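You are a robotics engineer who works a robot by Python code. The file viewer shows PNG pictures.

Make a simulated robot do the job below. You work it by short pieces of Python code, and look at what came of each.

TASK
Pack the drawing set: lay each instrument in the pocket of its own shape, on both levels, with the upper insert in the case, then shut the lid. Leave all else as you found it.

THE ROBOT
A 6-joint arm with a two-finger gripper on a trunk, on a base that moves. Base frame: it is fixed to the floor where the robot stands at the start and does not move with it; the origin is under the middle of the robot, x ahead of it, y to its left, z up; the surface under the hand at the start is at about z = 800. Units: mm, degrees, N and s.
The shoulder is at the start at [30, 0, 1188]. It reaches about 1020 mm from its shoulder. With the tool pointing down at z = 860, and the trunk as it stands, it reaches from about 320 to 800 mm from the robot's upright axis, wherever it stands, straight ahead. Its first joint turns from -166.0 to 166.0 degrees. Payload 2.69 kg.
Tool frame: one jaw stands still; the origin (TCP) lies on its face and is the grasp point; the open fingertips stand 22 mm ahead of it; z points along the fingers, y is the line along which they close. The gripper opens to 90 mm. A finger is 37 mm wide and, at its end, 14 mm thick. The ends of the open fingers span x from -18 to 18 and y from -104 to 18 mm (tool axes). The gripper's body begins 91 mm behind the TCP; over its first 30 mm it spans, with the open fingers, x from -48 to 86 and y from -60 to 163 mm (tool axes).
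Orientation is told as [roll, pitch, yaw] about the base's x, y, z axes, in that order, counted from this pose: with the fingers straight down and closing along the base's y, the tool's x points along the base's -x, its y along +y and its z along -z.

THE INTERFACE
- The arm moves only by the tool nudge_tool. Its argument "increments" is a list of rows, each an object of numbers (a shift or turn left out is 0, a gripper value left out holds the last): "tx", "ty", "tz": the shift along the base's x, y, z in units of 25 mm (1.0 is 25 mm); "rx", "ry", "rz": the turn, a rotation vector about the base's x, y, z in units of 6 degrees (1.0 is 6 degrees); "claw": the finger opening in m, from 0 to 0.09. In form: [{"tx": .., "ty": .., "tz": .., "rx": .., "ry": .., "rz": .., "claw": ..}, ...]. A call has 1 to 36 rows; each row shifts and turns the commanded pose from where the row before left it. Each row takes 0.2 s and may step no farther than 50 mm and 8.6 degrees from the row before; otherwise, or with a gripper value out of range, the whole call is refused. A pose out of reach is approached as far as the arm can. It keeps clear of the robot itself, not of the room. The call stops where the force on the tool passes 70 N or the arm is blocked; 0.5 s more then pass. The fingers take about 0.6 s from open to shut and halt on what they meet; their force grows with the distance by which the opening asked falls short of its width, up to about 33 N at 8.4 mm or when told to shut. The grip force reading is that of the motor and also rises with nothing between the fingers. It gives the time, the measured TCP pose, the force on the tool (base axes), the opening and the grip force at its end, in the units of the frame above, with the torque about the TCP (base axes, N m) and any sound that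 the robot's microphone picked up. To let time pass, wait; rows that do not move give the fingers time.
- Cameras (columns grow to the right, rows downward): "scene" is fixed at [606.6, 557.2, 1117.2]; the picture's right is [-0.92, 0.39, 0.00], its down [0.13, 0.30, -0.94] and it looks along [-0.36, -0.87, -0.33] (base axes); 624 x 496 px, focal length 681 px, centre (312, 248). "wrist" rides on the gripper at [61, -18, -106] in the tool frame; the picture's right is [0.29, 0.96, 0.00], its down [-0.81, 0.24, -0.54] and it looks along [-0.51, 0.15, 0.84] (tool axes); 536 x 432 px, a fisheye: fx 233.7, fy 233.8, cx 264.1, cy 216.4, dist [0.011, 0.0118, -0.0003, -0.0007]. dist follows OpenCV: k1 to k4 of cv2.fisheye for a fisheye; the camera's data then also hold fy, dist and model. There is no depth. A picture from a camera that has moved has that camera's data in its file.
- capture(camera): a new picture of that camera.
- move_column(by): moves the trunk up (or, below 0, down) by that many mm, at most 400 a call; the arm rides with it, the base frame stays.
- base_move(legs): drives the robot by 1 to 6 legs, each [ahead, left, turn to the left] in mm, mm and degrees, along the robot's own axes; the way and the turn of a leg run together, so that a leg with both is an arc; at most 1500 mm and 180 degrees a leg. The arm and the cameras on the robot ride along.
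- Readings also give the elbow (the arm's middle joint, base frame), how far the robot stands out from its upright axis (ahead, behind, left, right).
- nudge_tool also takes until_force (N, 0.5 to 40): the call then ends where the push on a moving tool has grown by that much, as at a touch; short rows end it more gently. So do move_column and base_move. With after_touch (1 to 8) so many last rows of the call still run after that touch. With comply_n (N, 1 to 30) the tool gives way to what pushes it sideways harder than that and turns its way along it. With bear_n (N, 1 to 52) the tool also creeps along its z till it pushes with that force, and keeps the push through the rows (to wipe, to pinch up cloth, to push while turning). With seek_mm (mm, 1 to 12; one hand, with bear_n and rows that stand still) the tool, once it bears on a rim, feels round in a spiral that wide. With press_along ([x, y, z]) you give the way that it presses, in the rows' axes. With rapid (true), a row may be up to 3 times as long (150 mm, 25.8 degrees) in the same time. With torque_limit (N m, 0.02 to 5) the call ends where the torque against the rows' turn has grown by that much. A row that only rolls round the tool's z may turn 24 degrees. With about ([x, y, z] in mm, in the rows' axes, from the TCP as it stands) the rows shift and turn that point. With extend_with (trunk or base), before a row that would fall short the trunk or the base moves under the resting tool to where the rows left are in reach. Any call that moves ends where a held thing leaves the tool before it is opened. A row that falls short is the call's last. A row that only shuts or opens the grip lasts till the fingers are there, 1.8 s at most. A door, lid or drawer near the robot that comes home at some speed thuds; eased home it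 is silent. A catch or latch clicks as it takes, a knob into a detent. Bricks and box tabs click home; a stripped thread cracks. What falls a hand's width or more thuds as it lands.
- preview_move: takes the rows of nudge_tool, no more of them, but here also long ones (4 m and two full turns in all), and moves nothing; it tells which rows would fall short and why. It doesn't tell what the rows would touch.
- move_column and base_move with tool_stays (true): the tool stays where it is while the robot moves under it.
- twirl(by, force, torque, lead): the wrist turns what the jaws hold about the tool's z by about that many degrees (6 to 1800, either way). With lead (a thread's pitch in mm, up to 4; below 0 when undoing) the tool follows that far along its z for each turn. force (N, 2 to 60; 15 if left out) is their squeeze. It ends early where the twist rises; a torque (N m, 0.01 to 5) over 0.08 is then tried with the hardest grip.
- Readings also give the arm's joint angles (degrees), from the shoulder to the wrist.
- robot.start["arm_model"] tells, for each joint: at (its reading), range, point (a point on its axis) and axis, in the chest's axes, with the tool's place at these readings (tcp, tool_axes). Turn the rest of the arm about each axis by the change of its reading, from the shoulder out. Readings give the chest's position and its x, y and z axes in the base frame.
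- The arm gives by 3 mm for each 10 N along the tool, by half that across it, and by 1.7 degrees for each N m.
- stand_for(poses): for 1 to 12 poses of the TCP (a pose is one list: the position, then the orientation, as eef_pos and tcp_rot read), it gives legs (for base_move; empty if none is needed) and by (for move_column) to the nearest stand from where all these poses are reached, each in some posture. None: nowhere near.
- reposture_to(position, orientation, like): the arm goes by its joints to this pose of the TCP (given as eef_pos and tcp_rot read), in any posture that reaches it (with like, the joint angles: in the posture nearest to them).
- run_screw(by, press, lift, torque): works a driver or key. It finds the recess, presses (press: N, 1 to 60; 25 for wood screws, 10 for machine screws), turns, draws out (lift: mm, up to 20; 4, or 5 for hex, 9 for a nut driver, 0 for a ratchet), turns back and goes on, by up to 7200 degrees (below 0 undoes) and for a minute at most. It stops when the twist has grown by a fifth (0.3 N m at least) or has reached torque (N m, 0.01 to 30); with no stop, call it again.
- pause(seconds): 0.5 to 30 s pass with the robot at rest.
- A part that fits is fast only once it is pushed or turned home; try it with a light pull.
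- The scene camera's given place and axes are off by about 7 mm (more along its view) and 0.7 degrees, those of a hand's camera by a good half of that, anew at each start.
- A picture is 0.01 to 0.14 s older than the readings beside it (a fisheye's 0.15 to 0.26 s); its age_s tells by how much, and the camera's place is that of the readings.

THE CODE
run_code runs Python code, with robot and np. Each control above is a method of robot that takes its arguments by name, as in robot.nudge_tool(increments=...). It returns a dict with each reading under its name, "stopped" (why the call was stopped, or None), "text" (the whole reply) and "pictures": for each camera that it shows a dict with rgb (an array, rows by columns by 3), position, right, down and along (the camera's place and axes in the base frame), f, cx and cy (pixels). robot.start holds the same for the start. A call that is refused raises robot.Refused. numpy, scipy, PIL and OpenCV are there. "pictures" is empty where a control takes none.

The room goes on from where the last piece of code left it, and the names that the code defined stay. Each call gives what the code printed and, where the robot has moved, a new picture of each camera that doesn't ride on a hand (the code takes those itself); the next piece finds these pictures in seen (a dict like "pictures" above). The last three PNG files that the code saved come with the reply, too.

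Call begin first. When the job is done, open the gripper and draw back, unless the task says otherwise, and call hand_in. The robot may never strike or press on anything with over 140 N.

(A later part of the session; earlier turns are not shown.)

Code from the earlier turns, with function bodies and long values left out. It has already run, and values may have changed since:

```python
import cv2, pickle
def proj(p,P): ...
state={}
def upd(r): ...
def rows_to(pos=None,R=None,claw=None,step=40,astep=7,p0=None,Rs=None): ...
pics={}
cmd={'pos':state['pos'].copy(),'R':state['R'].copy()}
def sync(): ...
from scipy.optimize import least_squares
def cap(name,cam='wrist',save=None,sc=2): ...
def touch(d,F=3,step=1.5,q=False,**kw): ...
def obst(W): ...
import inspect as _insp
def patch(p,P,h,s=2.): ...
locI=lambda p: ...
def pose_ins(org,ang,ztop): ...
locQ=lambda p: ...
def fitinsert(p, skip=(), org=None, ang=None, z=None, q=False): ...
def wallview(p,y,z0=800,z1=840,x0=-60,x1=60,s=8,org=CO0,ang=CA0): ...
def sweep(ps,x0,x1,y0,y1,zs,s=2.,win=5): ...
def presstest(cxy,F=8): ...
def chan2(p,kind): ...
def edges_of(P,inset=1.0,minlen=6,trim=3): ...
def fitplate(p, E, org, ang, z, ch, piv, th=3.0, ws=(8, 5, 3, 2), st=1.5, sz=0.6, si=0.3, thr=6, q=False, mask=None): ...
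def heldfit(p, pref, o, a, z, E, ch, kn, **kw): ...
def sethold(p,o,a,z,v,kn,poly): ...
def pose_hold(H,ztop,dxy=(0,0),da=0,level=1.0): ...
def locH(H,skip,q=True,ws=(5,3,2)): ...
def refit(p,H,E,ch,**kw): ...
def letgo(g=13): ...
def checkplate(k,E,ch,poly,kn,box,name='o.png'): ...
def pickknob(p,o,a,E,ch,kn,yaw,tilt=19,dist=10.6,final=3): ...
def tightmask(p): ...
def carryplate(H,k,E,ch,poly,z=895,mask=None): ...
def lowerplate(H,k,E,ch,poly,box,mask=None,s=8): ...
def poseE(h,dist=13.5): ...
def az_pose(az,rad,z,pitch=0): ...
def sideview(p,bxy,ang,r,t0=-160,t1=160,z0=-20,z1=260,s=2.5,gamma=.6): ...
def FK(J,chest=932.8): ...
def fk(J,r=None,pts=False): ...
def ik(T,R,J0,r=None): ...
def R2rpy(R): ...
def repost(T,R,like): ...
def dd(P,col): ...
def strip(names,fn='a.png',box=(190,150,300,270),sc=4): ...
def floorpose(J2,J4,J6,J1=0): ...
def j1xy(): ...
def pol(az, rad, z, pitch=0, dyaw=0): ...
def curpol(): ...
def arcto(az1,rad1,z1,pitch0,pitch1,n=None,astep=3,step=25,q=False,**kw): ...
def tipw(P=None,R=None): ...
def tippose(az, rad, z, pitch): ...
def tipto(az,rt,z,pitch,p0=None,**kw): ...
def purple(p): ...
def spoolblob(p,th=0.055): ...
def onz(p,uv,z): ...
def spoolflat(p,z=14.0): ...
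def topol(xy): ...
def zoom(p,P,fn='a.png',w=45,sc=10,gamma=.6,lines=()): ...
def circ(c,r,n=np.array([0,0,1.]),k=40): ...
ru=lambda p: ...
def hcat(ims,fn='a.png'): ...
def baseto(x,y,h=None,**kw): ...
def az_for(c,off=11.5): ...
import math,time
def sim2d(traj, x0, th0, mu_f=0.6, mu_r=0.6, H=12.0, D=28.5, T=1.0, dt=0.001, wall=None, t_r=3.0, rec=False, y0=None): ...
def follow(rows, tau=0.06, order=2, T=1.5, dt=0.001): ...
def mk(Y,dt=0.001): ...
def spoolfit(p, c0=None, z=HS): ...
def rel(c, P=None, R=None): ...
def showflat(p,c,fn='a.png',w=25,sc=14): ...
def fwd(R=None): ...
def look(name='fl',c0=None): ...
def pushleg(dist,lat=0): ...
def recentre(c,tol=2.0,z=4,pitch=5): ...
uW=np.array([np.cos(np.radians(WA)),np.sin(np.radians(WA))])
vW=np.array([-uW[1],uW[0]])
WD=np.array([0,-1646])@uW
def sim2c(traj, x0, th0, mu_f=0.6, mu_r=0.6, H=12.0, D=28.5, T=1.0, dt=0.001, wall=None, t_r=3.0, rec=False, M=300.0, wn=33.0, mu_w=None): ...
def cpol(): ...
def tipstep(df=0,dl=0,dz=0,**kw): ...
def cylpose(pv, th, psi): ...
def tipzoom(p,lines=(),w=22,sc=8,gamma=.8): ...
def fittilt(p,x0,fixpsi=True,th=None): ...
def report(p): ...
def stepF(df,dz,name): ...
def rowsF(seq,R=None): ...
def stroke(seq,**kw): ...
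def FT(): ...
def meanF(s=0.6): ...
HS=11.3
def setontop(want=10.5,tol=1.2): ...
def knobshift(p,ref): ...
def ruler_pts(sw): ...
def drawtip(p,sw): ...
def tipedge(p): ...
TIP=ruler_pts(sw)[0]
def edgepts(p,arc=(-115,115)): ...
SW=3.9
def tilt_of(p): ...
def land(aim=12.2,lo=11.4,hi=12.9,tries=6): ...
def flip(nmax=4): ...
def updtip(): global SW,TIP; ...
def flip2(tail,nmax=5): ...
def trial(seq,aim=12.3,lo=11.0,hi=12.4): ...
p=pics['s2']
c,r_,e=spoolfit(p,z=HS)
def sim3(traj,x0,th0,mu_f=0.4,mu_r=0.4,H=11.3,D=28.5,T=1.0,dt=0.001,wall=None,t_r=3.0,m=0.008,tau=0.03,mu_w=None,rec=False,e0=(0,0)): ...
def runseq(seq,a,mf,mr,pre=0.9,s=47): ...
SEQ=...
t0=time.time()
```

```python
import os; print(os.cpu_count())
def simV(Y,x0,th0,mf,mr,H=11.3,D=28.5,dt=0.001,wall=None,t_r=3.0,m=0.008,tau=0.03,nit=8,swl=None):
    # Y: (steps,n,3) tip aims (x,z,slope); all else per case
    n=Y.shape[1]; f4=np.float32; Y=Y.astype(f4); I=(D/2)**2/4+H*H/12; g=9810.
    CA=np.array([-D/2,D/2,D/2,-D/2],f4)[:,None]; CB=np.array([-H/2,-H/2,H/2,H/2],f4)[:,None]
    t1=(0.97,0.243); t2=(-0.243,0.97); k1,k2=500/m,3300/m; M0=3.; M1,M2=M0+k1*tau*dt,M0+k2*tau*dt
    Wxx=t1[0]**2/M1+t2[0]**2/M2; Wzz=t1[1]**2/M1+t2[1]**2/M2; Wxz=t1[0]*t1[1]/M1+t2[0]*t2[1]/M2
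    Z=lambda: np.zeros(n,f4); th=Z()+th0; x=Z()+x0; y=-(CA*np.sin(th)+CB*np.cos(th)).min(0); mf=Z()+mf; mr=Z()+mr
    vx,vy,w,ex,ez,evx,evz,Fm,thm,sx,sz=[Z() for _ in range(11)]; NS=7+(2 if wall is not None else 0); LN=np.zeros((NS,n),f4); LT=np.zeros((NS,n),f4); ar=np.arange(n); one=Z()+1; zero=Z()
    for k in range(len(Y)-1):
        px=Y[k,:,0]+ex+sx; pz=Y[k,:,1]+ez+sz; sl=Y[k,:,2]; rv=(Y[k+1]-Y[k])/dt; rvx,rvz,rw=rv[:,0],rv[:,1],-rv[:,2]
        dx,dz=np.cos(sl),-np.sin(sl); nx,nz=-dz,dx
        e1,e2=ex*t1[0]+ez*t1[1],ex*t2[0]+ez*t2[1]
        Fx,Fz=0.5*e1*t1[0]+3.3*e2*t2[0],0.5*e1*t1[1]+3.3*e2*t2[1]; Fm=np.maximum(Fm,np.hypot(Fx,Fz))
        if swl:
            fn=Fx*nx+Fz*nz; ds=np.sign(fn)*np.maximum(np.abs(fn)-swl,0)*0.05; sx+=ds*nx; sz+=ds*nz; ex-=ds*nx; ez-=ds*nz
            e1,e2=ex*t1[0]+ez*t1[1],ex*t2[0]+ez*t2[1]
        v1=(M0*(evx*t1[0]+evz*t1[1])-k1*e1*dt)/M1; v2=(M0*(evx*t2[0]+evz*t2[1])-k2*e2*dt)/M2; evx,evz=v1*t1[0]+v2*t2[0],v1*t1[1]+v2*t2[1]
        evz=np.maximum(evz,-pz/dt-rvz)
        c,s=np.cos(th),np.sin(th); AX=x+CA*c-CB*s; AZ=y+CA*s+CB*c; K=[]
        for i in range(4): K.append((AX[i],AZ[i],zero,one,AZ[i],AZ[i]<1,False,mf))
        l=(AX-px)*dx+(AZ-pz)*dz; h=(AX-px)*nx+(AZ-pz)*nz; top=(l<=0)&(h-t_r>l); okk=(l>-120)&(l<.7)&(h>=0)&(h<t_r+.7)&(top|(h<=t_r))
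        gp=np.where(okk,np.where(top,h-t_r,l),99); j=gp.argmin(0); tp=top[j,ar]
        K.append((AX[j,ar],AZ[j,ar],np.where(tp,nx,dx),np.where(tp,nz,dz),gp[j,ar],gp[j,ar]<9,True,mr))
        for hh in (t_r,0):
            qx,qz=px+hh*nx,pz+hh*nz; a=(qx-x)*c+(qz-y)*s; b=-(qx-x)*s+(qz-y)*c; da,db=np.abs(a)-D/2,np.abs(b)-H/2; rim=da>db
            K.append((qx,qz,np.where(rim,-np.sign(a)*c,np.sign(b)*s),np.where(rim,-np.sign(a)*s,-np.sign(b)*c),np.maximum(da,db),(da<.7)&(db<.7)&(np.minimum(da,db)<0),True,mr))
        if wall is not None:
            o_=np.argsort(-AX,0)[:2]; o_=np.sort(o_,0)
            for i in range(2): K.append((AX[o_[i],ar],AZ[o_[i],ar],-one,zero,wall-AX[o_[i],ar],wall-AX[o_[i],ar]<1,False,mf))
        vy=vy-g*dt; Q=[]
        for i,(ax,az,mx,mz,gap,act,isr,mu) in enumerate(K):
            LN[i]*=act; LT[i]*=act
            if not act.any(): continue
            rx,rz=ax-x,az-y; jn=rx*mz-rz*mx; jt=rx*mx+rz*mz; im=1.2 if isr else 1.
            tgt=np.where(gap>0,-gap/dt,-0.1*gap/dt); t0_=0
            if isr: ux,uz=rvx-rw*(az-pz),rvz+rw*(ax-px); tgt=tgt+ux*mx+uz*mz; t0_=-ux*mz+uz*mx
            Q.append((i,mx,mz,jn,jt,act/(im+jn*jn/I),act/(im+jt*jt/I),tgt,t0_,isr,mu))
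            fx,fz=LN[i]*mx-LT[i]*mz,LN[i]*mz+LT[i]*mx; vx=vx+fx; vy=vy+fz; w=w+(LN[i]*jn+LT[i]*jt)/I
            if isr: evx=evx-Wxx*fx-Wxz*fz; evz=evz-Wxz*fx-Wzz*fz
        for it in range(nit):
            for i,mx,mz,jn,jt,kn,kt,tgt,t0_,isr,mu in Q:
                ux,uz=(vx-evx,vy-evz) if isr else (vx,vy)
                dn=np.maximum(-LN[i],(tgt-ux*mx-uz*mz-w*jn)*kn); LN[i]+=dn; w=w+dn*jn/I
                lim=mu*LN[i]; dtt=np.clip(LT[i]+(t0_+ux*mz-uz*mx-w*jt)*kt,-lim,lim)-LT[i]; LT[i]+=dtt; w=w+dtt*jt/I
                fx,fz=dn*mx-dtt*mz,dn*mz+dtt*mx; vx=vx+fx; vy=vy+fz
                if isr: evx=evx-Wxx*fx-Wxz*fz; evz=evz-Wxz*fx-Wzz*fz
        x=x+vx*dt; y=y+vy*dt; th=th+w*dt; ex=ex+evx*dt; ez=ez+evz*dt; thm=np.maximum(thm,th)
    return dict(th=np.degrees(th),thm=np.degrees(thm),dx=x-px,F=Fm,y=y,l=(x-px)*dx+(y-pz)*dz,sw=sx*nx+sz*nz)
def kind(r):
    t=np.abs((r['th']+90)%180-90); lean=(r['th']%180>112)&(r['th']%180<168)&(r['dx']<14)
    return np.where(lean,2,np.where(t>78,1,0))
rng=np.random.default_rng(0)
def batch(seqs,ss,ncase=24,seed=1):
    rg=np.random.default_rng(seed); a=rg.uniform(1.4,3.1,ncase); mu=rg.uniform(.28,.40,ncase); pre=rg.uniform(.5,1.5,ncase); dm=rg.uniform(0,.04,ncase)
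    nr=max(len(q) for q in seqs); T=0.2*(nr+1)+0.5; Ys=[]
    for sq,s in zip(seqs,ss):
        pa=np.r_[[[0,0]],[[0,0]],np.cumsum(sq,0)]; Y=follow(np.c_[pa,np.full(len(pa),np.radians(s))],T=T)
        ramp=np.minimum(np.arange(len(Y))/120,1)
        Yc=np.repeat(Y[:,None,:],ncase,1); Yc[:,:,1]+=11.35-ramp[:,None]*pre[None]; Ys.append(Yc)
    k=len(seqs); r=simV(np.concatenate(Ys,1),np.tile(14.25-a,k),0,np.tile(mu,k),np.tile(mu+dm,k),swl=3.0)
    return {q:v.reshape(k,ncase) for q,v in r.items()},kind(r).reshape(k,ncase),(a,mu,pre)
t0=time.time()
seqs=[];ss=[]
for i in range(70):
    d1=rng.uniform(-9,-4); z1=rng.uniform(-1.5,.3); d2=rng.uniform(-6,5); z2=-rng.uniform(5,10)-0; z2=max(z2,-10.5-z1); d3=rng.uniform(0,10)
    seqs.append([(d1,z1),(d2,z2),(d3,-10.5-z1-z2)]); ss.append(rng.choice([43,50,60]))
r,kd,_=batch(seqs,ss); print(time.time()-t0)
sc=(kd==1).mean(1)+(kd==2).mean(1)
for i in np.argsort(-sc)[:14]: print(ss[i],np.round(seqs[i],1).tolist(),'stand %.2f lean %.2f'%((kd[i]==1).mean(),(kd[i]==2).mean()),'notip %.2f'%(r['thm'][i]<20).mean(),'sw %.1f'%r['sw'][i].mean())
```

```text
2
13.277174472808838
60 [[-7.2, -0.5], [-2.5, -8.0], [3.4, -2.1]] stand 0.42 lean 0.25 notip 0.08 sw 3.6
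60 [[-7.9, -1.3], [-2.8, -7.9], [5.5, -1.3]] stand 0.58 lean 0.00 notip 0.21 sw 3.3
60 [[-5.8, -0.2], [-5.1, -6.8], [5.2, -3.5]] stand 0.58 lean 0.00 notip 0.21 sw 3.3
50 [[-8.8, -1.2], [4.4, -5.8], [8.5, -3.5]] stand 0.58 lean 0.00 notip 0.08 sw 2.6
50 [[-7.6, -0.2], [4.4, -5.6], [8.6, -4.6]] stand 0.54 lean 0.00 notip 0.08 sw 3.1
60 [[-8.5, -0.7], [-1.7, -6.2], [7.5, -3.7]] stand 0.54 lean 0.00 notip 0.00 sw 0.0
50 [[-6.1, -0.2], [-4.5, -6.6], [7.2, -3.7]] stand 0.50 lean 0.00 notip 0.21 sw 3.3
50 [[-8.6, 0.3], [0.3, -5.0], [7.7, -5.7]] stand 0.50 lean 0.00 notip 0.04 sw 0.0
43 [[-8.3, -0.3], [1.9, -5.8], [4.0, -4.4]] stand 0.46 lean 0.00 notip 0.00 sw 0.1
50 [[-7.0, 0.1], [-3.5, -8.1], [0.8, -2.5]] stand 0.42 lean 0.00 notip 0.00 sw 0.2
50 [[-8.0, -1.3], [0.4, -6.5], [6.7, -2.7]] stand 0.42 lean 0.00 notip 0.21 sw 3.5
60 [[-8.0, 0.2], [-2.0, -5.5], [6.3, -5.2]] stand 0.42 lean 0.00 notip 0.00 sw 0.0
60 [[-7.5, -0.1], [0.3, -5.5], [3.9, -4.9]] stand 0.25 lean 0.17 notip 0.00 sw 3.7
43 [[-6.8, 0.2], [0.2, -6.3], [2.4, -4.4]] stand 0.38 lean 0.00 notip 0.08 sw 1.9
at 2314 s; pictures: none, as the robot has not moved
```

```python
tipstep(0,0,4); updtip(); az=curpol()[0]; print(TIP)
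for pitch in (7,10,14,18,22):
    out=[]
    for rt in (340,360,380,400,420,440):
        T,R=tippose(az,rt,0,pitch); J,e=ik(T,R,[0,115,0,60,0,10,0]); out.append('%d:%.1f/%.0f'%(rt,J[1],J[5]))
    print(pitch,44-SW+pitch,out)
t0=time.time()
seqs=[];ss=[]
for i in range(110):
    d1=rng.uniform(-10,-6.5); z1=rng.uniform(-1.8,0); d2=rng.uniform(-4,5); z2=max(-rng.uniform(5.5,10),-10.5-z1); d3=rng.uniform(2,12)
    seqs.append([(d1,z1),(d2,z2),(d3,-10.5-z1-z2)]); ss.append(rng.choice([48,52,56]))
r,kd,cs=batch(seqs,ss,ncase=30); print(time.time()-t0)
sc=(kd==1).mean(1)+(kd==2).mean(1)
for i in np.argsort(-sc)[:14]: print(ss[i],np.round(seqs[i],1).tolist(),'stand %.2f lean %.2f'%((kd[i]==1).mean(),(kd[i]==2).mean()),'notip %.2f'%(r['thm'][i]<20).mean(),'sw %.1f'%r['sw'][i].mean())
best=np.argsort(-sc)[:14]; pc=(kd[best]>0).mean(0)
for j in np.argsort(cs[0]): print('a %.1f mu %.2f pre %.1f  ok %.2f'%(cs[0][j],cs[1][j],cs[2][j],pc[j]))
```

```text
swivel 6.5 65 gap 22.7
[-98.73772161 -11.5         82.18143989]
7 44.50000000000005 ['340:118.2/-8', '360:117.8/-5', '380:117.6/-2', '400:117.5/1', '420:117.6/4', '440:117.8/7']
10 47.50000000000005 ['340:117.5/-3', '360:117.2/0', '380:117.0/3', '400:117.1/6', '420:117.3/9', '440:117.8/13']
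14 51.50000000000005 ['340:116.8/5', '360:116.7/8', '380:116.8/11', '400:117.0/14', '420:117.5/17', '440:118.2/21']
18 55.50000000000005 ['340:116.6/12', '360:116.7/15', '380:117.0/18', '400:117.5/22', '420:118.3/25', '440:119.4/29']
22 59.50000000000005 ['340:116.9/20', '360:117.3/23', '380:117.8/26', '400:118.7/30', '420:119.9/34', '440:121.7/38']
21.331615924835205
48 [[-8.2, -0.3], [-2.0, -5.8], [7.5, -4.3]] stand 0.67 lean 0.00 notip 0.00 sw 0.0
48 [[-6.9, -0.1], [-1.6, -5.6], [6.8, -4.8]] stand 0.67 lean 0.00 notip 0.00 sw 0.6
48 [[-9.5, -1.4], [-0.1, -7.8], [3.9, -1.3]] stand 0.63 lean 0.00 notip 0.00 sw 0.5
56 [[-9.7, -1.8], [-1.1, -8.7], [4.6, 0.0]] stand 0.63 lean 0.00 notip 0.03 sw 1.1
56 [[-8.0, -1.0], [-1.7, -9.2], [8.4, -0.3]] stand 0.60 lean 0.03 notip 0.07 sw 1.5
56 [[-8.8, -1.0], [-1.3, -9.5], [5.6, 0.0]] stand 0.63 lean 0.00 notip 0.00 sw 0.2
48 [[-7.6, -0.4], [-3.3, -7.2], [5.3, -2.9]] stand 0.63 lean 0.00 notip 0.00 sw 0.2
48 [[-9.0, -1.2], [1.2, -7.9], [5.6, -1.5]] stand 0.60 lean 0.00 notip 0.00 sw 0.8
48 [[-9.4, -1.4], [2.6, -7.9], [6.6, -1.3]] stand 0.60 lean 0.00 notip 0.00 sw 0.9
48 [[-7.8, -0.6], [1.0, -7.2], [8.2, -2.7]] stand 0.60 lean 0.00 notip 0.07 sw 1.1
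56 [[-9.5, -1.3], [2.6, -8.1], [11.0, -1.1]] stand 0.53 lean 0.07 notip 0.00 sw 0.5
48 [[-10.0, -1.0], [2.9, -8.3], [5.2, -1.2]] stand 0.60 lean 0.00 notip 0.00 sw 0.1
48 [[-10.0, -1.5], [-1.4, -8.6], [9.1, -0.4]] stand 0.60 lean 0.00 notip 0.00 sw 0.4
48 [[-8.8, -0.2], [2.8, -6.7], [11.4, -3.6]] stand 0.57 lean 0.00 notip 0.00 sw 0.0
a 1.4 mu 0.29 pre 1.5  ok 0.00
a 1.6 mu 0.34 pre 1.2  ok 0.79
a 1.6 mu 0.35 pre 1.1  ok 1.00
a 1.7 mu 0.39 pre 0.9  ok 1.00
a 1.7 mu 0.30 pre 1.3  ok 0.00
a 1.8 mu 0.38 pre 1.4  ok 1.00
a 1.9 mu 0.38 pre 0.7  ok 0.93
a 1.9 mu 0.37 pre 0.7  ok 1.00
a 1.9 mu 0.38 pre 1.1  ok 1.00
a 1.9 mu 0.35 pre 1.3  ok 1.00
a 2.0 mu 0.35 pre 1.4  ok 1.00
a 2.1 mu 0.37 pre 1.4  ok 1.00
a 2.1 mu 0.34 pre 1.1  ok 0.93
a 2.1 mu 0.39 pre 0.8  ok 1.00
a 2.2 mu 0.34 pre 0.5  ok 0.14
a 2.2 mu 0.30 pre 1.3  ok 0.00
a 2.3 mu 0.34 pre 0.8  ok 0.79
a 2.3 mu 0.38 pre 1.0  ok 1.00
a 2.3 mu 0.38 pre 1.3  ok 1.00
a 2.3 mu 0.34 pre 1.3  ok 0.00
a 2.6 mu 0.29 pre 0.6  ok 0.00
a 2.7 mu 0.36 pre 1.2  ok 1.00
a 2.7 mu 0.36 pre 0.7  ok 0.93
a 2.7 mu 0.31 pre 0.9  ok 0.00
a 2.8 mu 0.28 pre 0.7  ok 0.00
a 3.0 mu 0.37 pre 1.2  ok 0.64
a 3.0 mu 0.29 pre 0.5  ok 0.00
a 3.0 mu 0.30 pre 1.3  ok 0.07
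a 3.0 mu 0.34 pre 0.8  ok 0.36
a 3.1 mu 0.38 pre 0.7  ok 1.00
at 2315 s; pictures: scene
```

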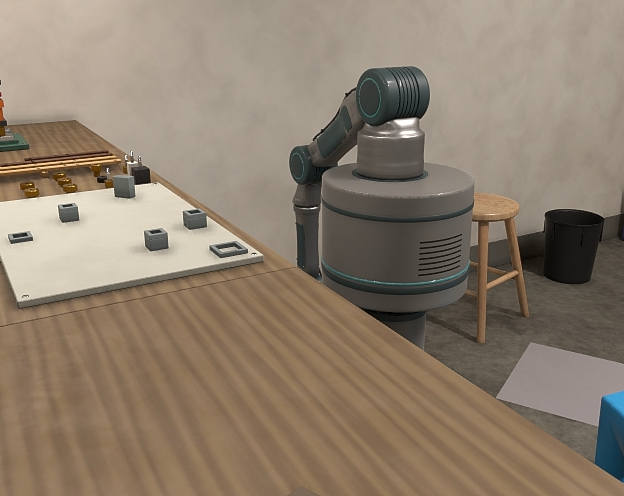

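```python
def batch(seqs,ss,ncase=24,seed=1,mur=(.27,.33),ar=(1.4,2.9),swl=3.0):
    rg=np.random.default_rng(seed); a=rg.uniform(*ar,ncase); mu=rg.uniform(*mur,ncase); pre=rg.uniform(.5,1.5,ncase); dm=rg.uniform(0,.02,ncase)
    nr=max(len(q) for q in seqs); T=0.2*(nr+1)+0.5; Ys=[]
    for sq,s in zip(seqs,ss):
        pa=np.r_[[[0,0]],[[0,0]],np.cumsum(sq,0)]; Y=follow(np.c_[pa,np.full(len(pa),np.radians(s))],T=T)
        ramp=np.minimum(np.arange(len(Y))/120,1)
        Yc=np.repeat(Y[:,None,:],ncase,1); Yc[:,:,1]+=11.35-ramp[:,None]*pre[None]; Ys.append(Yc)
    k=len(seqs); r=simV(np.concatenate(Ys,1),np.tile(14.25-a,k),0,np.tile(mu,k),np.tile(mu+dm,k),swl=swl)
    return {q:v.reshape(k,ncase) for q,v in r.items()},kind(r).reshape(k,ncase),(a,mu,pre)
t0=time.time(); seqs=[];ss=[]
for i in range(330):
    d1=rng.uniform(-14,-3); z1=rng.uniform(-5,0); d2=rng.uniform(-12,12); z2=max(-rng.uniform(2,12),-11.5-z1); d3=rng.uniform(-4,14)
    seqs.append([(d1,z1),(d2,z2),(d3,-11.5-z1-z2)]); ss.append(rng.choice([42,48,54,60,70]))
r,kd,cs=batch(seqs,ss,ncase=16); print(time.time()-t0)
sc=(kd==1).mean(1)+(kd==2).mean(1)
for i in np.argsort(-sc)[:16]: print(ss[i],np.round(seqs[i],1).tolist(),'stand %.2f lean %.2f over %.2f'%((kd[i]==1).mean(),(kd[i]==2).mean(),(r['th'][i]>170).mean()),'notip %.2f'%(r['thm'][i]<20).mean(),'sw %.1f F %.0f'%(r['sw'][i].mean(),r['F'][i].mean()))
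```

```text
29.792743921279907
70 [[-9.9, -2.1], [-8.2, -9.4], [9.0, 0.0]] stand 0.81 lean 0.12 over 0.00 notip 0.00 sw 0.0 F 8
70 [[-12.3, -3.7], [3.5, -7.8], [-3.1, 0.0]] stand 0.69 lean 0.19 over 0.00 notip 0.06 sw 1.9 F 12
70 [[-11.8, -2.9], [5.9, -7.0], [2.5, -1.6]] stand 0.88 lean 0.00 over 0.00 notip 0.00 sw 0.9 F 12
70 [[-6.4, -2.0], [-11.6, -6.2], [5.9, -3.3]] stand 0.31 lean 0.56 over 0.00 notip 0.12 sw 2.6 F 13
70 [[-10.1, -3.0], [-5.4, -8.5], [12.7, 0.0]] stand 0.88 lean 0.00 over 0.00 notip 0.12 sw 1.9 F 13
70 [[-13.8, -4.2], [1.0, -7.3], [-2.5, 0.0]] stand 0.44 lean 0.44 over 0.06 notip 0.00 sw 1.5 F 10
70 [[-13.1, -3.0], [9.9, -8.5], [9.3, 0.0]] stand 0.88 lean 0.00 over 0.06 notip 0.00 sw 0.1 F 7
70 [[-9.6, -1.6], [-8.0, -9.9], [1.9, 0.0]] stand 0.69 lean 0.19 over 0.00 notip 0.00 sw 0.0 F 8
70 [[-6.3, -0.5], [-11.7, -8.0], [-2.2, -3.0]] stand 0.44 lean 0.38 over 0.00 notip 0.00 sw 0.0 F 8
70 [[-13.0, -4.2], [7.2, -7.3], [13.1, 0.0]] stand 0.75 lean 0.00 over 0.19 notip 0.12 sw 1.7 F 14
70 [[-10.8, -3.9], [-10.8, -7.6], [13.5, 0.0]] stand 0.44 lean 0.31 over 0.00 notip 0.12 sw 3.3 F 13
70 [[-12.4, -3.8], [5.6, -7.7], [5.2, 0.0]] stand 0.69 lean 0.00 over 0.19 notip 0.12 sw 1.8 F 14
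70 [[-10.7, -3.5], [-1.0, -4.9], [-0.7, -3.1]] stand 0.62 lean 0.06 over 0.25 notip 0.12 sw 3.4 F 15
60 [[-11.0, -4.0], [-9.8, -7.5], [-0.2, 0.0]] stand 0.56 lean 0.06 over 0.00 notip 0.12 sw 5.5 F 8
70 [[-12.5, -4.6], [-1.0, -5.1], [-3.9, -1.8]] stand 0.31 lean 0.31 over 0.19 notip 0.12 sw 5.7 F 15
70 [[-10.6, -1.8], [-5.5, -9.1], [8.5, -0.7]] stand 0.62 lean 0.00 over 0.00 notip 0.00 sw 0.0 F 6
at 2315 s; pictures: none, as the robot has not moved
```

```python
def swivel_wall(push,zz=500):
    az=curpol()[0]; pc=np.degrees(np.arcsin(-cmd['R'][:2,2]@fwd()[0]))
    if cpol()[2]<15: tipstep(0,0,18,step=8)
    arcto(az,420,250,pc,5,step=30,q=True)
    arcto(az,500,zz+150,5,0,step=35,q=True)
    arcto(az,WD-j1xy()@uW+TIP[0]-15,zz+200,0,0,step=30)
    f,l=fwd(); r=touch(np.r_[f*40,0],F=1.5,step=2); print(tipw()[:2]@uW-WD, FT())
    n=int(np.ceil(push/3))
    for k in range(n):
        stroke([(push/n/2,push/n*0.7)]*2); print(FT().round(2),state['r']['finger_gap'])
    stroke([(-6,0)]*5); sync()
    arcto(az,480,zz+150,0,0,step=35,q=True)
    r=arcto(az,420,250,0,5,step=35); print(r['trunk travel left (down, up)'],r['chest position'])
swivel_wall(22)
p=cap('ref5'); sw,q=tipedge(p); print(sw,q,state['r']['finger_gap'],state['r']['grasp_force'])
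hcat([zoom(pics['f8'],pics['f8']['tcp']+pics['f8']['R']@[-40,-11.5,45],w=40,sc=8,fn=None,gamma=.8),zoom(p,p['tcp']+p['R']@[-40,-11.5,45],w=40,sc=8,fn=None,gamma=.8,lines=[drawtip(p,sw)])])
```

```text
t 2322.8 pos [-42.9, -1538.3, 696.7] rot [0.0, 0.1, -82.5] err [-1.1 -2.  -3.3] F [-0.1, 0.2, -0.5] J [-0.7, 69.7, 0.0, 40.8, -0.1, 69.4, 0.1] gap 22.7 stopped None
touch [-37.5, -1556.9, 698.1] [0.0, 0.2, -82.6] F [-0.5, 0.1, -1.0] gap 22.7 stopped stopped in row 11: the force on the tool
5.716743927062453 [-0.16477951 -0.48254296 -1.          0.1004473 ]
[-5.69  0.45  0.1   0.33] 22.7
[-5.35  0.    0.7   0.34] 22.7
[-4.05  0.64  0.4   0.33] 22.7
[-3.65 -0.12  0.5   0.37] 22.5
[-2.85 -0.93 -0.3   0.36] 22.5
[-2.56  0.44 -1.2   0.29] 22.8
[-2.17  0.39  0.    0.26] 22.3
[-3.3   0.23  1.2   0.28] 22.3
t 2332.9 pos [-36.6, -1553.9, 697.2] rot [-0.2, 1.2, -82.7] err [  48.7 -354.6  447.2] F [-0.3, 0.0, 0.7] J [-0.9, 90.5, 0.0, -0.1, -0.1, 90.5, 0.5] gap 22.3 stopped None
[-15.0, 525.0] [-145.2, -756.3, 946.4]
0.7999999999999687 16.55532 22.3 31.1
at 2333 s; pictures: scene, a.png
```

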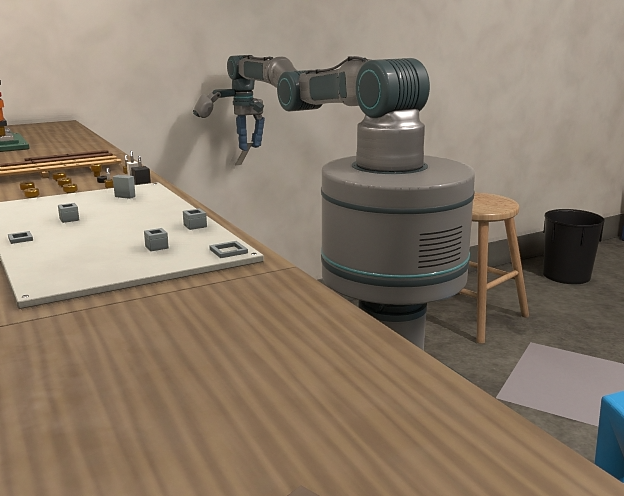

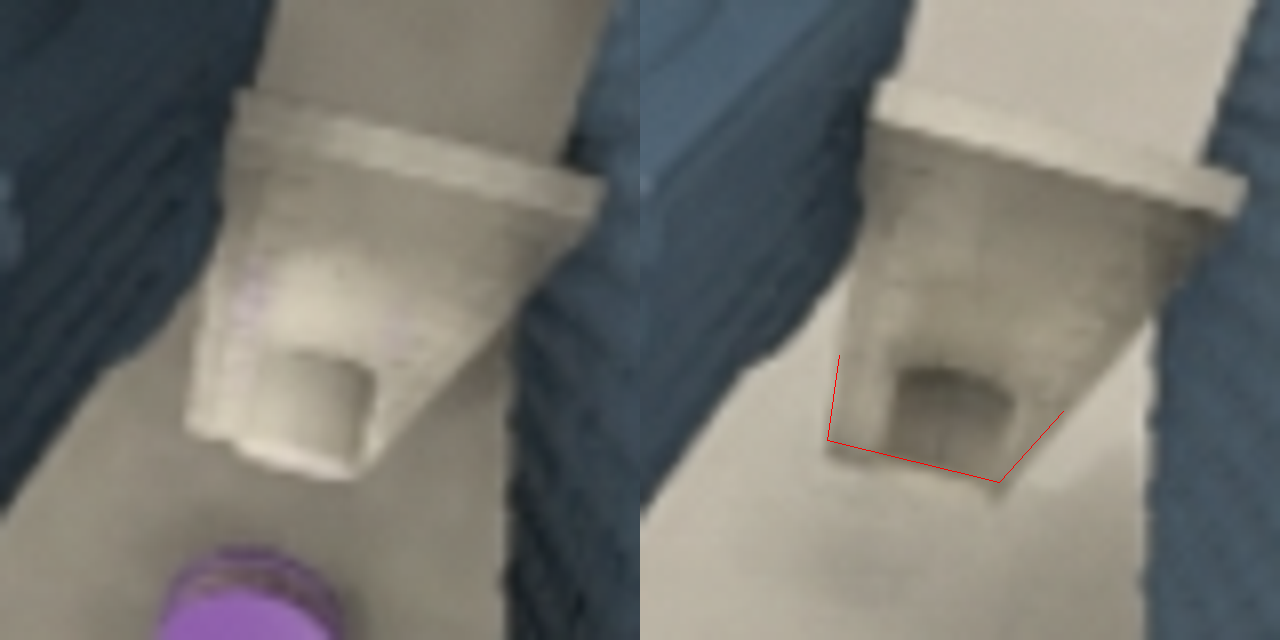

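```python
sync(); print(state['r']['text'])
f,l=fwd()
print(robot.preview_move(increments=rows_to(cmd['pos']-np.r_[f*60,0],None,None,20,6,cmd['pos'],cmd['R']))['text'])
```

```text
t: 2332.9
eef_pos: [-36.6, -1553.9, 697.2]
tcp_rot: [-0.2, 1.2, -82.7]
ft_force: [-0.3, 0.0, 0.7]
torque: [-0.05, 0.0, -0.01]
finger_gap: 22.3
grasp_force: 31.1
joint angles: [-0.9, 90.5, 0.0, -0.1, -0.1, 90.5, 0.5]
elbow: [-88.5, -1185.4, 902.4]
out of reach, approached as far as the arm can: row 1 (row 1: joint 3 at its end (1 is at the shoulder); short by 12.0 mm and 0.0 degrees)
joints allow a turn about the tool's z of: [170.0, -170.0]
trunk travel left (down, up): [-15.0, 525.0]
robot x, y, heading: [-147.9, -753.3, -83.4]
stands out: [873.0, 270.0, 270.0, 270.0]
chest position: [-145.2, -756.3, 946.4]
chest axes: [[0.119, -0.9929, -0.0046], [0.9929, 0.119, -0.0001], [0.0006, -0.0045, 1.0]]
stops so far: 1
would fall short: row 1, 2, 3, 4 (row 1: joint 3 at its end (1 is at the shoulder); short by 14.0 mm and 0.0 degrees; another posture of the arm reaches the last pose; with extend_with the robot looks for a place from which the rows are in reach)
at 2333 s; pictures: scene
```

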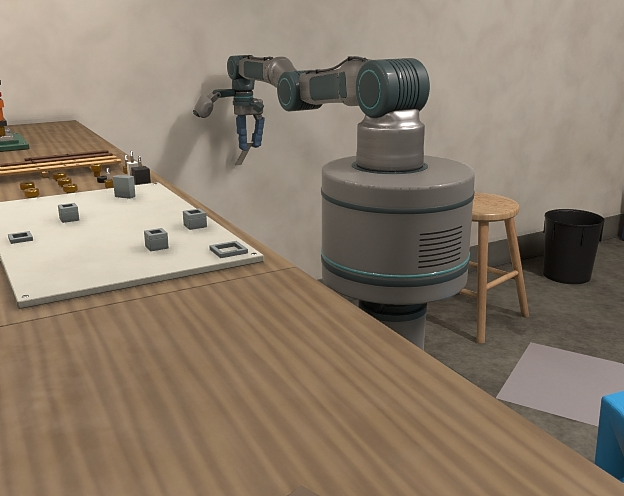

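```python
r=upd(robot.base_move(legs=[[-120,0,0]])); sync(); print(r['eef_pos'],r['stopped'])
az=curpol()[0]; T,R=pol(az,700,720,0); J,e=ik(T,R,[0,55,0,65,0,60,0]); print(J.round(1),e)
repost(T,R,J); print(state['r']['trunk travel left (down, up)'],state['r']['chest position'],state['r']['finger_gap'])
p=cap('ref5',save='a.png')
```

```text
[-51.3, -1439.6, 701.9] None
[-0.8 57.6  0.  65.3  0.1 56.9 -0.1] 9.64281248590645e-07
[-61.4, -1360.1, 720.4] [0.1, 0.2, -82.4] [-1.0, 57.1, 0.0, 65.9, 0.1, 56.9, 0.1] None
[-15.0, 525.0] [-159.0, -639.1, 945.7] 22.3
at 2337 s; pictures: scene, a.png
```

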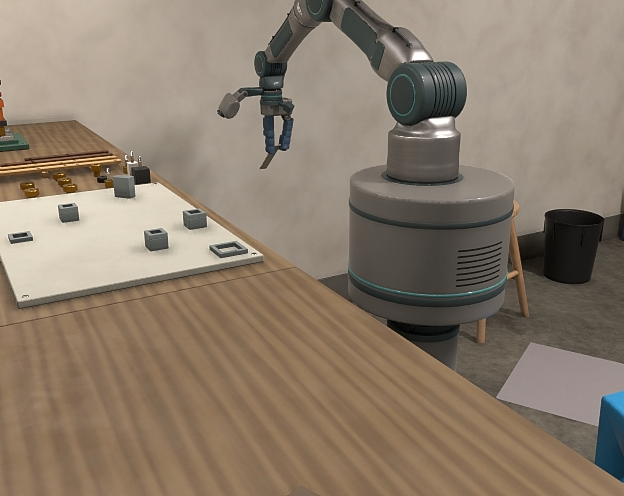

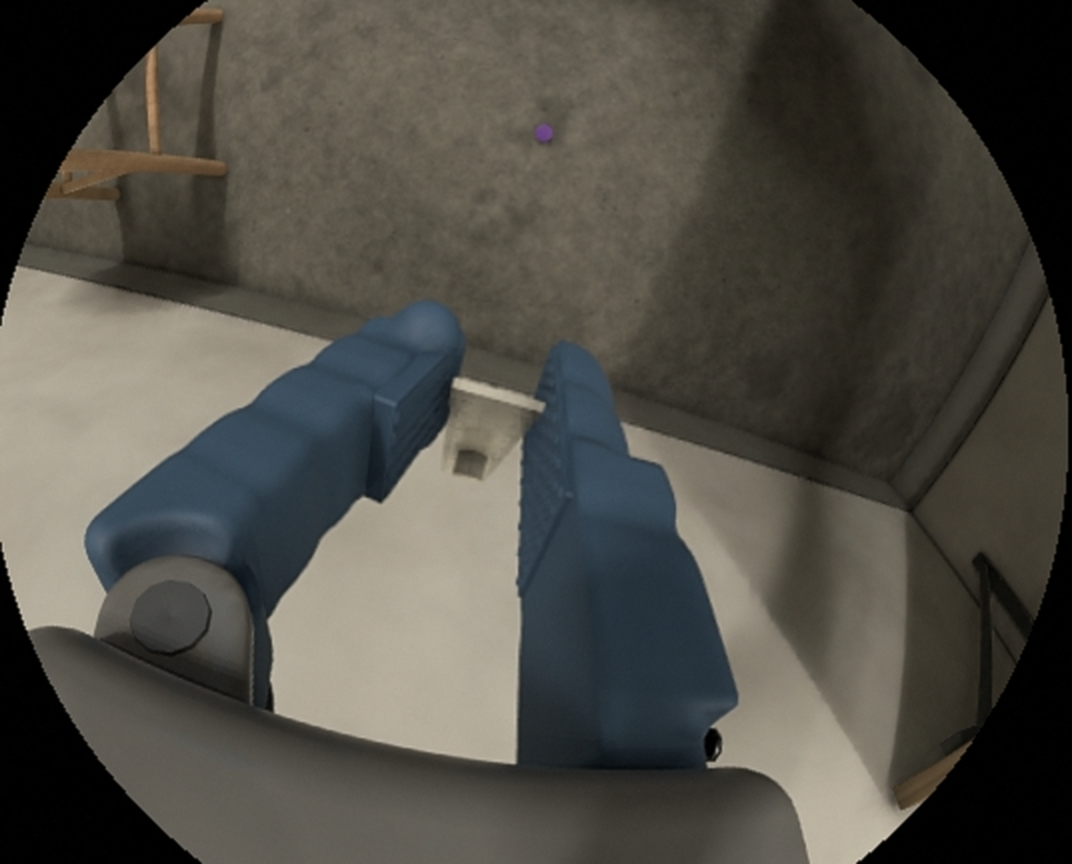

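```python
az=curpol()[0]
arcto(az,560,720,0,0,step=30,q=True)
r=upd(robot.base_move(legs=[[220,0,0]])); sync(); print(r['robot x, y, heading'],r['stopped'],'wall',WD-j1xy()@uW,'spool',topol(c))
TIP=ruler_pts(1.5)[0]; az=curpol()[0]
arcto(az,WD-j1xy()@uW+TIP[0]-12,720,0,0,step=25)
f,l=fwd(); r=touch(np.r_[f*40,0],F=1.5,step=2); print(tipw()[:2]@uW-WD, FT())
ims=[]
for k in range(4):
    stroke([(1.6,2.2)]*2); print(FT().round(2),state['r']['finger_gap'],state['r']['joint angles'][3])
stroke([(-6,0)]*5); sync()
arcto(az,480,650,0,0,step=35,q=True)
r=arcto(az,420,250,0,5,step=35); print(r['trunk travel left (down, up)'],r['chest position'])
p=cap('ref5'); sw,q=tipedge(p); print(sw,q,state['r']['finger_gap'],state['r']['grasp_force'])
hcat([zoom(pics['f8'],pics['f8']['tcp']+pics['f8']['R']@[-40,-11.5,45],w=40,sc=8,fn=None,gamma=.8),zoom(p,p['tcp']+p['R']@[-40,-11.5,45],w=40,sc=8,fn=None,gamma=.8,lines=[drawtip(p,sw)])])
```

```text
[-131.9, -850.6, -83.0] None wall 775.4941186497502 spool (np.float64(-84.53160082781054), np.float64(360.7036374856137))
t 2342.8 pos [-36.0, -1547.8, 717.3] rot [0.1, 0.0, -82.2] err [-0.3 -2.2 -2.7] F [0.1, -0.7, -0.2] J [-1.0, 52.3, 0.0, 74.0, 0.1, 53.6, 0.1] gap 22.3 stopped None
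touch [-34.7, -1561.8, 717.5] [0.1, 0.1, -82.2] F [0.2, 1.3, -0.7] gap 22.3 stopped stopped in row 8: the force on the tool 
4.106296442758094 [-1.25963904  0.37856239 -0.7         0.0338748 ]
[-3.69 -0.39 -0.1   0.35] 22.7 68.5
[-4.04 -0.04  0.1   0.42] 22.7 67.5
[-5.19  1.13  1.    0.42] 22.7 66.1
[-5.02  0.91 -0.5   0.37] 22.7 64.9
t 2354.2 pos [-72.1, -1295.5, 250.2] rot [0.1, 5.0, -81.8] err [-2.2  0.1  0.2] F [0.0, -0.5, -0.2] J [-1.0, 93.9, 0.0, 86.7, 1.2, 4.2, -1.5] gap 22.5 stopped None
[0.0, 540.0] [-133.2, -853.2, 930.8]
-4.900000000000011 36.262077 22.5 30.8
at 2354 s; pictures: scene, a.png
```

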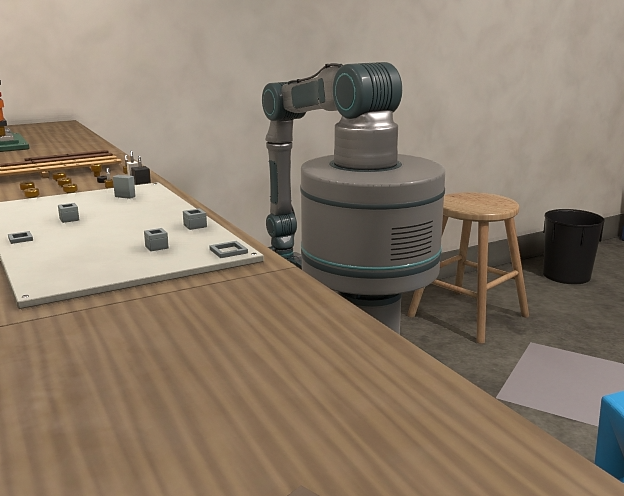

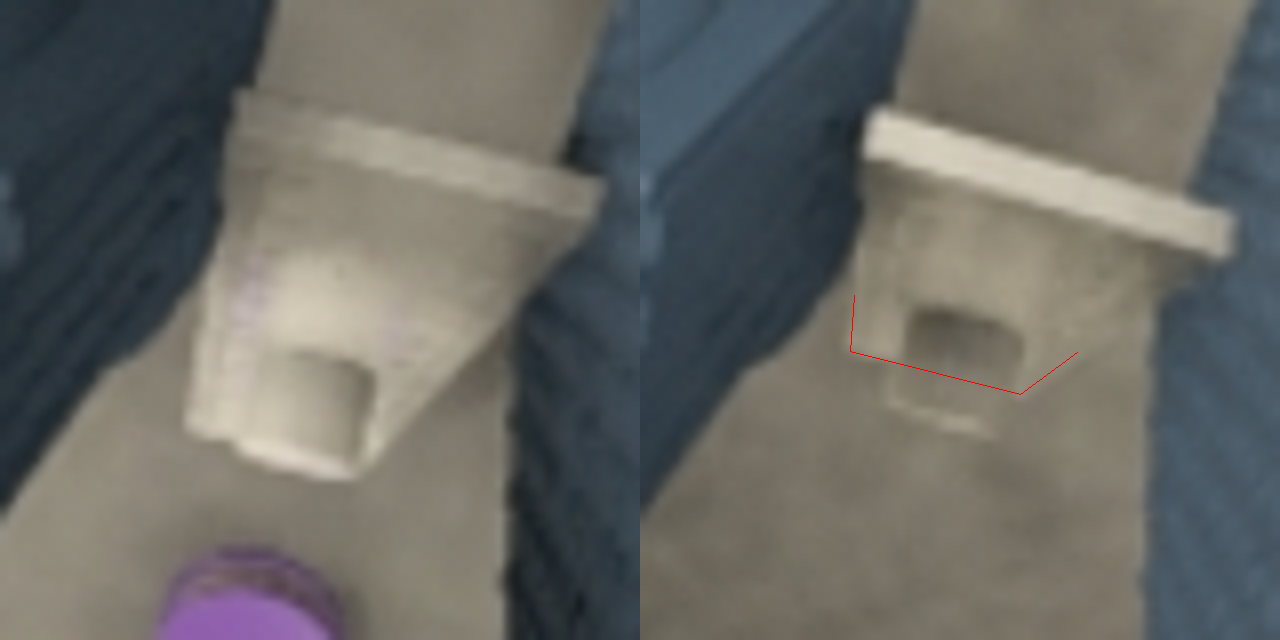

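```python
SW=-4.9; TIP=ruler_pts(SW)[0]; print(TIP)
def occl(p):
    b,le,d,n=ruler_pts(SW); y=np.array([0,12.,0]); M=np.zeros(p['rgb'].shape[:2],np.uint8)
    W=lambda Q: proj(p,np.array(Q)@p['R'].T+p['tcp'])
    cv2.fillConvexPoly(M,cv2.convexHull(np.round(W([q+s_*y for q in (b,le,b-136*d,le-136*d) for s_ in (1,-1)])).astype(np.int32)),1)
    kc=le-68*d; cv2.fillConvexPoly(M,cv2.convexHull(np.round(W(np.r_[circ(kc,6,n),circ(kc+10.5*n,6,n)])).astype(np.int32)),1)
    return cv2.dilate(M,np.ones((5,5),np.uint8))
def spoolfit(p,c0=None,z=11.3):
    if c0 is None: c0=spoolflat(p,z)[2]
    f=purple(p).astype(np.float32); O=occl(p); a0=np.arctan2(*(np.array(c0)-np.array(p['position'][:2]))[::-1]); c=np.array(c0,float)
    m=spoolblob(p); hi=np.percentile(f[m&(O==0)],70)
    for it in range(3):
        E=[]; rs=np.arange(4,24,0.25)
        for a in a0+np.radians(np.arange(-100,101,6)):
            W=np.c_[c+rs[:,None]*[np.cos(a),np.sin(a)],np.full(len(rs),z)]; uv=proj(p,W).astype(np.float32)
            g=cv2.remap(f,uv[None,:,0],uv[None,:,1],cv2.INTER_LINEAR)[0]; lo=g[-10:].mean()
            k=np.nonzero(g>(hi+lo)/2)[0]
            if len(k) and k[-1]<len(rs)-3 and hi-lo>0.04 and not O[int(round(uv[k[-1],1])),int(round(uv[k[-1],0]))]: E.append(W[k[-1]+1,:2])
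        E=np.array(E); so=least_squares(lambda x:np.r_[np.linalg.norm(E-x[:2],axis=1)-x[2],(x[2]-14.3)*3],np.r_[c,14.3],loss='soft_l1',f_scale=.4); c=so.x[:2]
    return c,so.x[2],np.abs(so.fun[:-1]).mean()
SP=c
baseto(*(SP-(415+27.7)*uW+10*vW))
az,rr=az_for(SP); print(az,rr)
tipto(az,rr-40,40,20,step=25)
tipto(az,rr-35,7,20,step=10)
r=touch([0,0,-10],F=0.8,step=0.5); print(np.round(cpol(),1),tipw(),r['joint angles'])
tipstep(0,0,16)
p=cap('fl'); c,r_,e=spoolfit(p); print(rel(c),r_,e,topol(c),tipedge(p))
O=occl(p); q=dict(p); q['rgb']=p['rgb'].copy(); q['rgb'][O>0]//=2
hcat([tipzoom(p,[(circ(np.r_[c,HS],14.25),(0,255,0)),drawtip(p,SW)],w=40),tipzoom(q,w=40)])
```

```text
[-81.78128052 -11.5         99.90019189]
base [-139.8, -800.9, -83.2] tcp [-75.7, -1244.8, 250.2] [-0.1, 5.1, -81.8] None
-83.1384466510617 410.2158456610445
t 2356.8 pos [-93.3, -1155.6, 161.2] rot [0.0, 19.7, -82.8] err [-0.3  0.3 -0.6] F [0.1, -0.1, -0.2] J [-0.1, 109.0, 0.0, 71.3, 0.1, 19.2, -0.1] gap 22.5 stopped None
t 2358.2 pos [-93.8, -1161.8, 129.5] rot [0.0, 19.7, -82.8] err [-1.3 -1.2  0.7] F [0.2, 1.5, 0.2] J [0.0, 114.6, 0.0, 62.1, 0.0, 22.8, -0.1] gap 22.5 stopped None
touch [-93.1, -1161.1, 121.3] [0.0, 19.6, -82.9] F [0.3, -0.8, 1.0] gap 22.5 stopped stopped in row 19: the force on the tool
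[-83.  376.2  -0.5] [  -99.13132281 -1205.71860728    -0.24537923] [-0.2, 116.0, 0.0, 60.1, 0.1, 23.4, 0.0]
[37.54150623 -1.08134398] 14.371585663541826 0.1253889601512996 (np.float64(-84.7477217591135), np.float64(412.6655485407233)) (np.float64(-4.900000000000011), np.float32(18.40419))
at 2364 s; pictures: scene, a.png
```

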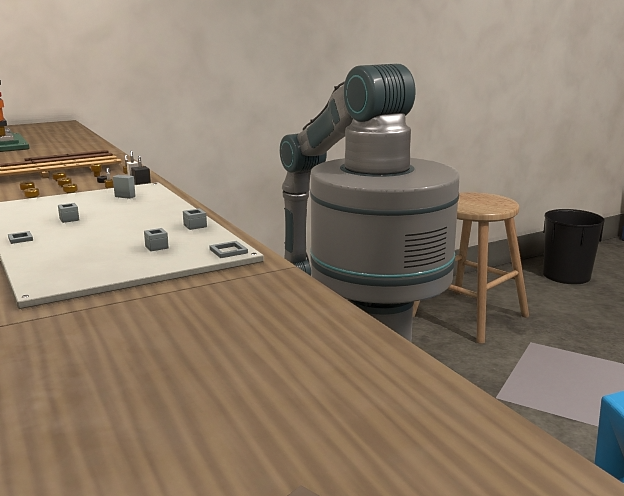

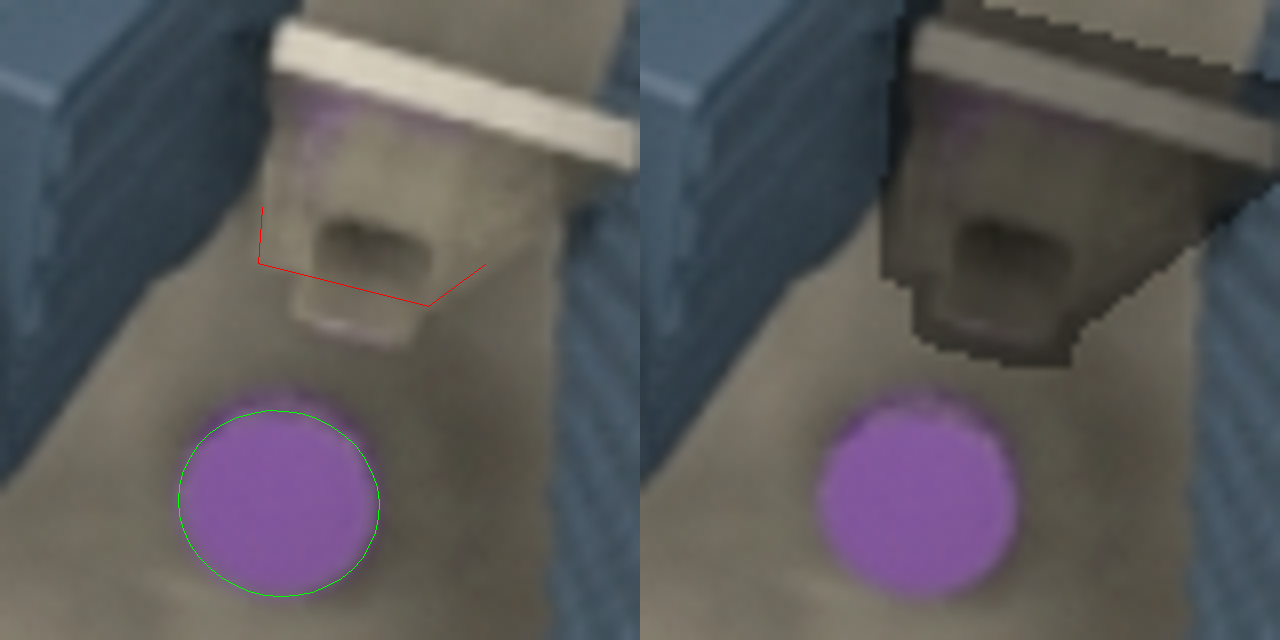

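```python
src=_insp.getsource(simV).replace("t1=(0.97,0.243); t2=(-0.243,0.97)","t1=T1; t2=(-T1[1],T1[0])"); T1=(0.9986,-0.052); exec(src)
t0=time.time(); seqs=[];ss=[]
for i in range(260):
    d1=rng.uniform(-14,-4); z1=rng.uniform(-4,0); d2=rng.uniform(-13,6); z2=max(-rng.uniform(4,11),-10.5-z1); d3=rng.uniform(-3,14)
    seqs.append([(d1,z1),(d2,z2),(d3,-10.5-z1-z2)]); ss.append(69)
r,kd,cs=batch(seqs,ss,ncase=24,mur=(.26,.36),ar=(1.2,2.9)); print(time.time()-t0)
sc=(kd==1).mean(1)+(kd==2).mean(1)
for i in list(np.argsort(-sc)[:12])+list(np.argsort(-(kd==2).mean(1))[:5]): print(ss[i],np.round(seqs[i],1).tolist(),'stand %.2f lean %.2f over %.2f'%((kd[i]==1).mean(),(kd[i]==2).mean(),(r['th'][i]>170).mean()),'notip %.2f'%(r['thm'][i]<20).mean(),'sw %.1f F %.0f'%(r['sw'][i].mean(),r['F'][i].mean()))
best=np.argsort(-sc)[:30]; pc=(kd[best]>0).mean(0)
for j in np.argsort(cs[0]): print('a %.1f mu %.2f pre %.1f  ok %.2f'%(cs[0][j],cs[1][j],cs[2][j],pc[j]))
```

```text
26.86928153038025
69 [[-5.3, -0.6], [2.1, -9.9], [4.1, 0.0]] stand 0.79 lean 0.04 over 0.00 notip 0.00 sw 0.7 F 11
69 [[-4.5, -0.6], [-0.6, -7.7], [-1.2, -2.1]] stand 0.79 lean 0.00 over 0.00 notip 0.08 sw 1.7 F 11
69 [[-5.7, -0.6], [3.3, -8.5], [10.0, -1.5]] stand 0.71 lean 0.00 over 0.00 notip 0.00 sw 0.5 F 10
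69 [[-5.9, -0.1], [2.7, -8.0], [12.6, -2.4]] stand 0.71 lean 0.00 over 0.00 notip 0.00 sw 0.0 F 9
69 [[-5.9, -0.2], [3.0, -9.2], [10.1, -1.1]] stand 0.71 lean 0.00 over 0.00 notip 0.00 sw 0.0 F 9
69 [[-5.3, -1.2], [-4.2, -9.3], [1.2, 0.0]] stand 0.54 lean 0.12 over 0.00 notip 0.08 sw 1.7 F 9
69 [[-4.4, -1.2], [-6.3, -9.3], [-1.3, 0.0]] stand 0.62 lean 0.00 over 0.00 notip 0.21 sw 4.2 F 10
69 [[-4.3, -1.9], [-2.1, -8.6], [8.6, 0.0]] stand 0.62 lean 0.00 over 0.00 notip 0.38 sw 5.6 F 14
69 [[-4.6, -1.1], [-3.2, -9.2], [13.7, -0.2]] stand 0.58 lean 0.00 over 0.00 notip 0.21 sw 2.9 F 11
69 [[-4.7, -0.8], [-5.7, -9.5], [6.3, -0.2]] stand 0.58 lean 0.00 over 0.00 notip 0.08 sw 1.5 F 9
69 [[-5.5, -0.6], [2.9, -7.4], [6.5, -2.5]] stand 0.58 lean 0.00 over 0.04 notip 0.00 sw 0.9 F 11
69 [[-4.3, -1.4], [2.7, -9.1], [12.0, 0.0]] stand 0.54 lean 0.04 over 0.00 notip 0.25 sw 4.6 F 17
69 [[-5.3, -1.2], [-4.2, -9.3], [1.2, 0.0]] stand 0.54 lean 0.12 over 0.00 notip 0.08 sw 1.7 F 9
69 [[-6.2, -2.7], [1.3, -7.8], [-1.5, 0.0]] stand 0.54 lean 0.04 over 0.04 notip 0.25 sw 5.0 F 12
69 [[-5.4, -3.3], [3.6, -6.6], [-1.8, -0.6]] stand 0.38 lean 0.04 over 0.08 notip 0.50 sw 8.6 F 16
69 [[-4.3, -1.4], [2.7, -9.1], [12.0, 0.0]] stand 0.54 lean 0.04 over 0.00 notip 0.25 sw 4.6 F 17
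69 [[-4.0, -3.4], [-12.0, -6.9], [1.5, -0.1]] stand 0.08 lean 0.04 over 0.00 notip 0.88 sw 18.5 F 13
a 1.2 mu 0.34 pre 1.4  ok 0.67
a 1.4 mu 0.32 pre 1.3  ok 0.73
a 1.4 mu 0.31 pre 1.2  ok 0.60
a 1.5 mu 0.32 pre 0.7  ok 0.70
a 1.6 mu 0.29 pre 1.1  ok 0.43
a 1.7 mu 0.31 pre 1.5  ok 0.47
a 1.7 mu 0.31 pre 1.1  ok 0.83
a 1.7 mu 0.28 pre 0.7  ok 0.53
a 1.8 mu 0.26 pre 0.8  ok 0.30
a 1.9 mu 0.35 pre 0.8  ok 0.97
a 1.9 mu 0.27 pre 0.6  ok 0.57
a 1.9 mu 0.36 pre 1.3  ok 0.60
a 2.0 mu 0.27 pre 1.2  ok 0.20
a 2.0 mu 0.31 pre 0.7  ok 0.87
a 2.1 mu 0.36 pre 0.6  ok 0.87
a 2.1 mu 0.35 pre 1.0  ok 0.63
a 2.1 mu 0.32 pre 1.4  ok 0.50
a 2.5 mu 0.34 pre 1.3  ok 0.37
a 2.5 mu 0.32 pre 1.4  ok 0.37
a 2.5 mu 0.31 pre 0.5  ok 0.67
a 2.6 mu 0.31 pre 0.7  ok 0.57
a 2.8 mu 0.29 pre 1.3  ok 0.23
a 2.8 mu 0.33 pre 1.3  ok 0.10
a 2.9 mu 0.34 pre 1.0  ok 0.33
at 2364 s; pictures: none, as the robot has not moved
```

```python
def land(aim=12.2,lo=11.4,hi=12.9,tries=7):
    for it in range(tries):
        az,rt,z=cpol()
        if z<14: tipstep(0,0,14.0-z)
        p=cap('fl'); c,r_,e=spoolfit(p,z=HS+0.5*(tipw()[2]-cpol()[2])); a=rel(c); a[0]+=r_-14.3; h=a.copy()
        if abs(a[0]-aim)>0.6 or abs(a[1])>1.5: tipstep((a[0]-aim)*(1 if abs(a[0]-aim)>3 else 0.7),a[1],0)
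        if abs(a[0]-aim)>3: continue
        r=touch([0,0,-4.6],F=0.7,step=0.35,q=True)
        p=cap('pf0'); c,r_,e=spoolfit(p,c,z=tipw()[2]); a=rel(c); a[0]+=r_-14.3; F=FT()
        print(it,'hover',h.round(1),'on top',a.round(1),'z',np.round(cpol(),1),bool(r['stopped']),F.round(2))
        if lo<=a[0]<=hi and abs(a[1])<2.5 and (r['stopped'] or F[2]>1.2): return True
    return False
def trial(seq,aim=12.2,lo=11.4,hi=12.9):
    if not land(aim,lo,hi): print('no landing'); return
    F=FT(); seq=list(seq)
    if F[2]<1.3: seq=[(0,-0.5)]+seq
    z=cpol()[2]+sum(q[1] for q in seq)
    if z<0.3: j=int(np.argmin([q[1] for q in seq])); seq[j]=(seq[j][0],seq[j][1]+0.3-z)
    r=stroke(seq); F=FT(); p=cap('s1'); print('end',F.round(2),np.round(cpol(),1),r['t']); I1=tipzoom(p,w=40,sc=5)
    if F[2]>3: tipstep(0,0,1.5 if F[2]<6 else 5)
    p=cap('s2'); hcat([tipzoom(pics['pf0'],w=40,sc=5),I1,tipzoom(p,w=40,sc=5)]); print(tipedge(p),state['r']['finger_gap'])
trial([(-5.3,-0.6),(0,-9.5),(3,0)])
```

```text
1 hover [11.5  0.1] on top [11.5  1. ] z [-83.2 401.4  10.9] False [-0.89  1.01 -0.5  -0.01]
2 hover [12.   0.4] on top [10.9  0.6] z [-83.2 401.5  11.1] True [-0.64 -0.33  1.   -0.02]
3 hover [12.8  0.8] on top [10.6  0.1] z [-83.2 401.5  10.4] True [-0.44  0.56  0.6  -0.03]
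4 hover [11.8 -0.4] on top [11.4  0. ] z [-83.2 401.5   9.9] True [-0.37  0.25  1.8  -0.01]
5 hover [12.2 -0.4] on top [11.1 -0.1] z [-83.2 401.5   9.4] False [ 0.05 -0.41 -0.5   0.01]
6 hover [10.6 -0.7] on top [12.  -0.1] z [-83.3 400.4   9.4] False [-0.85  0.5   0.6   0.  ]
no landing
at 2389 s; pictures: scene
```

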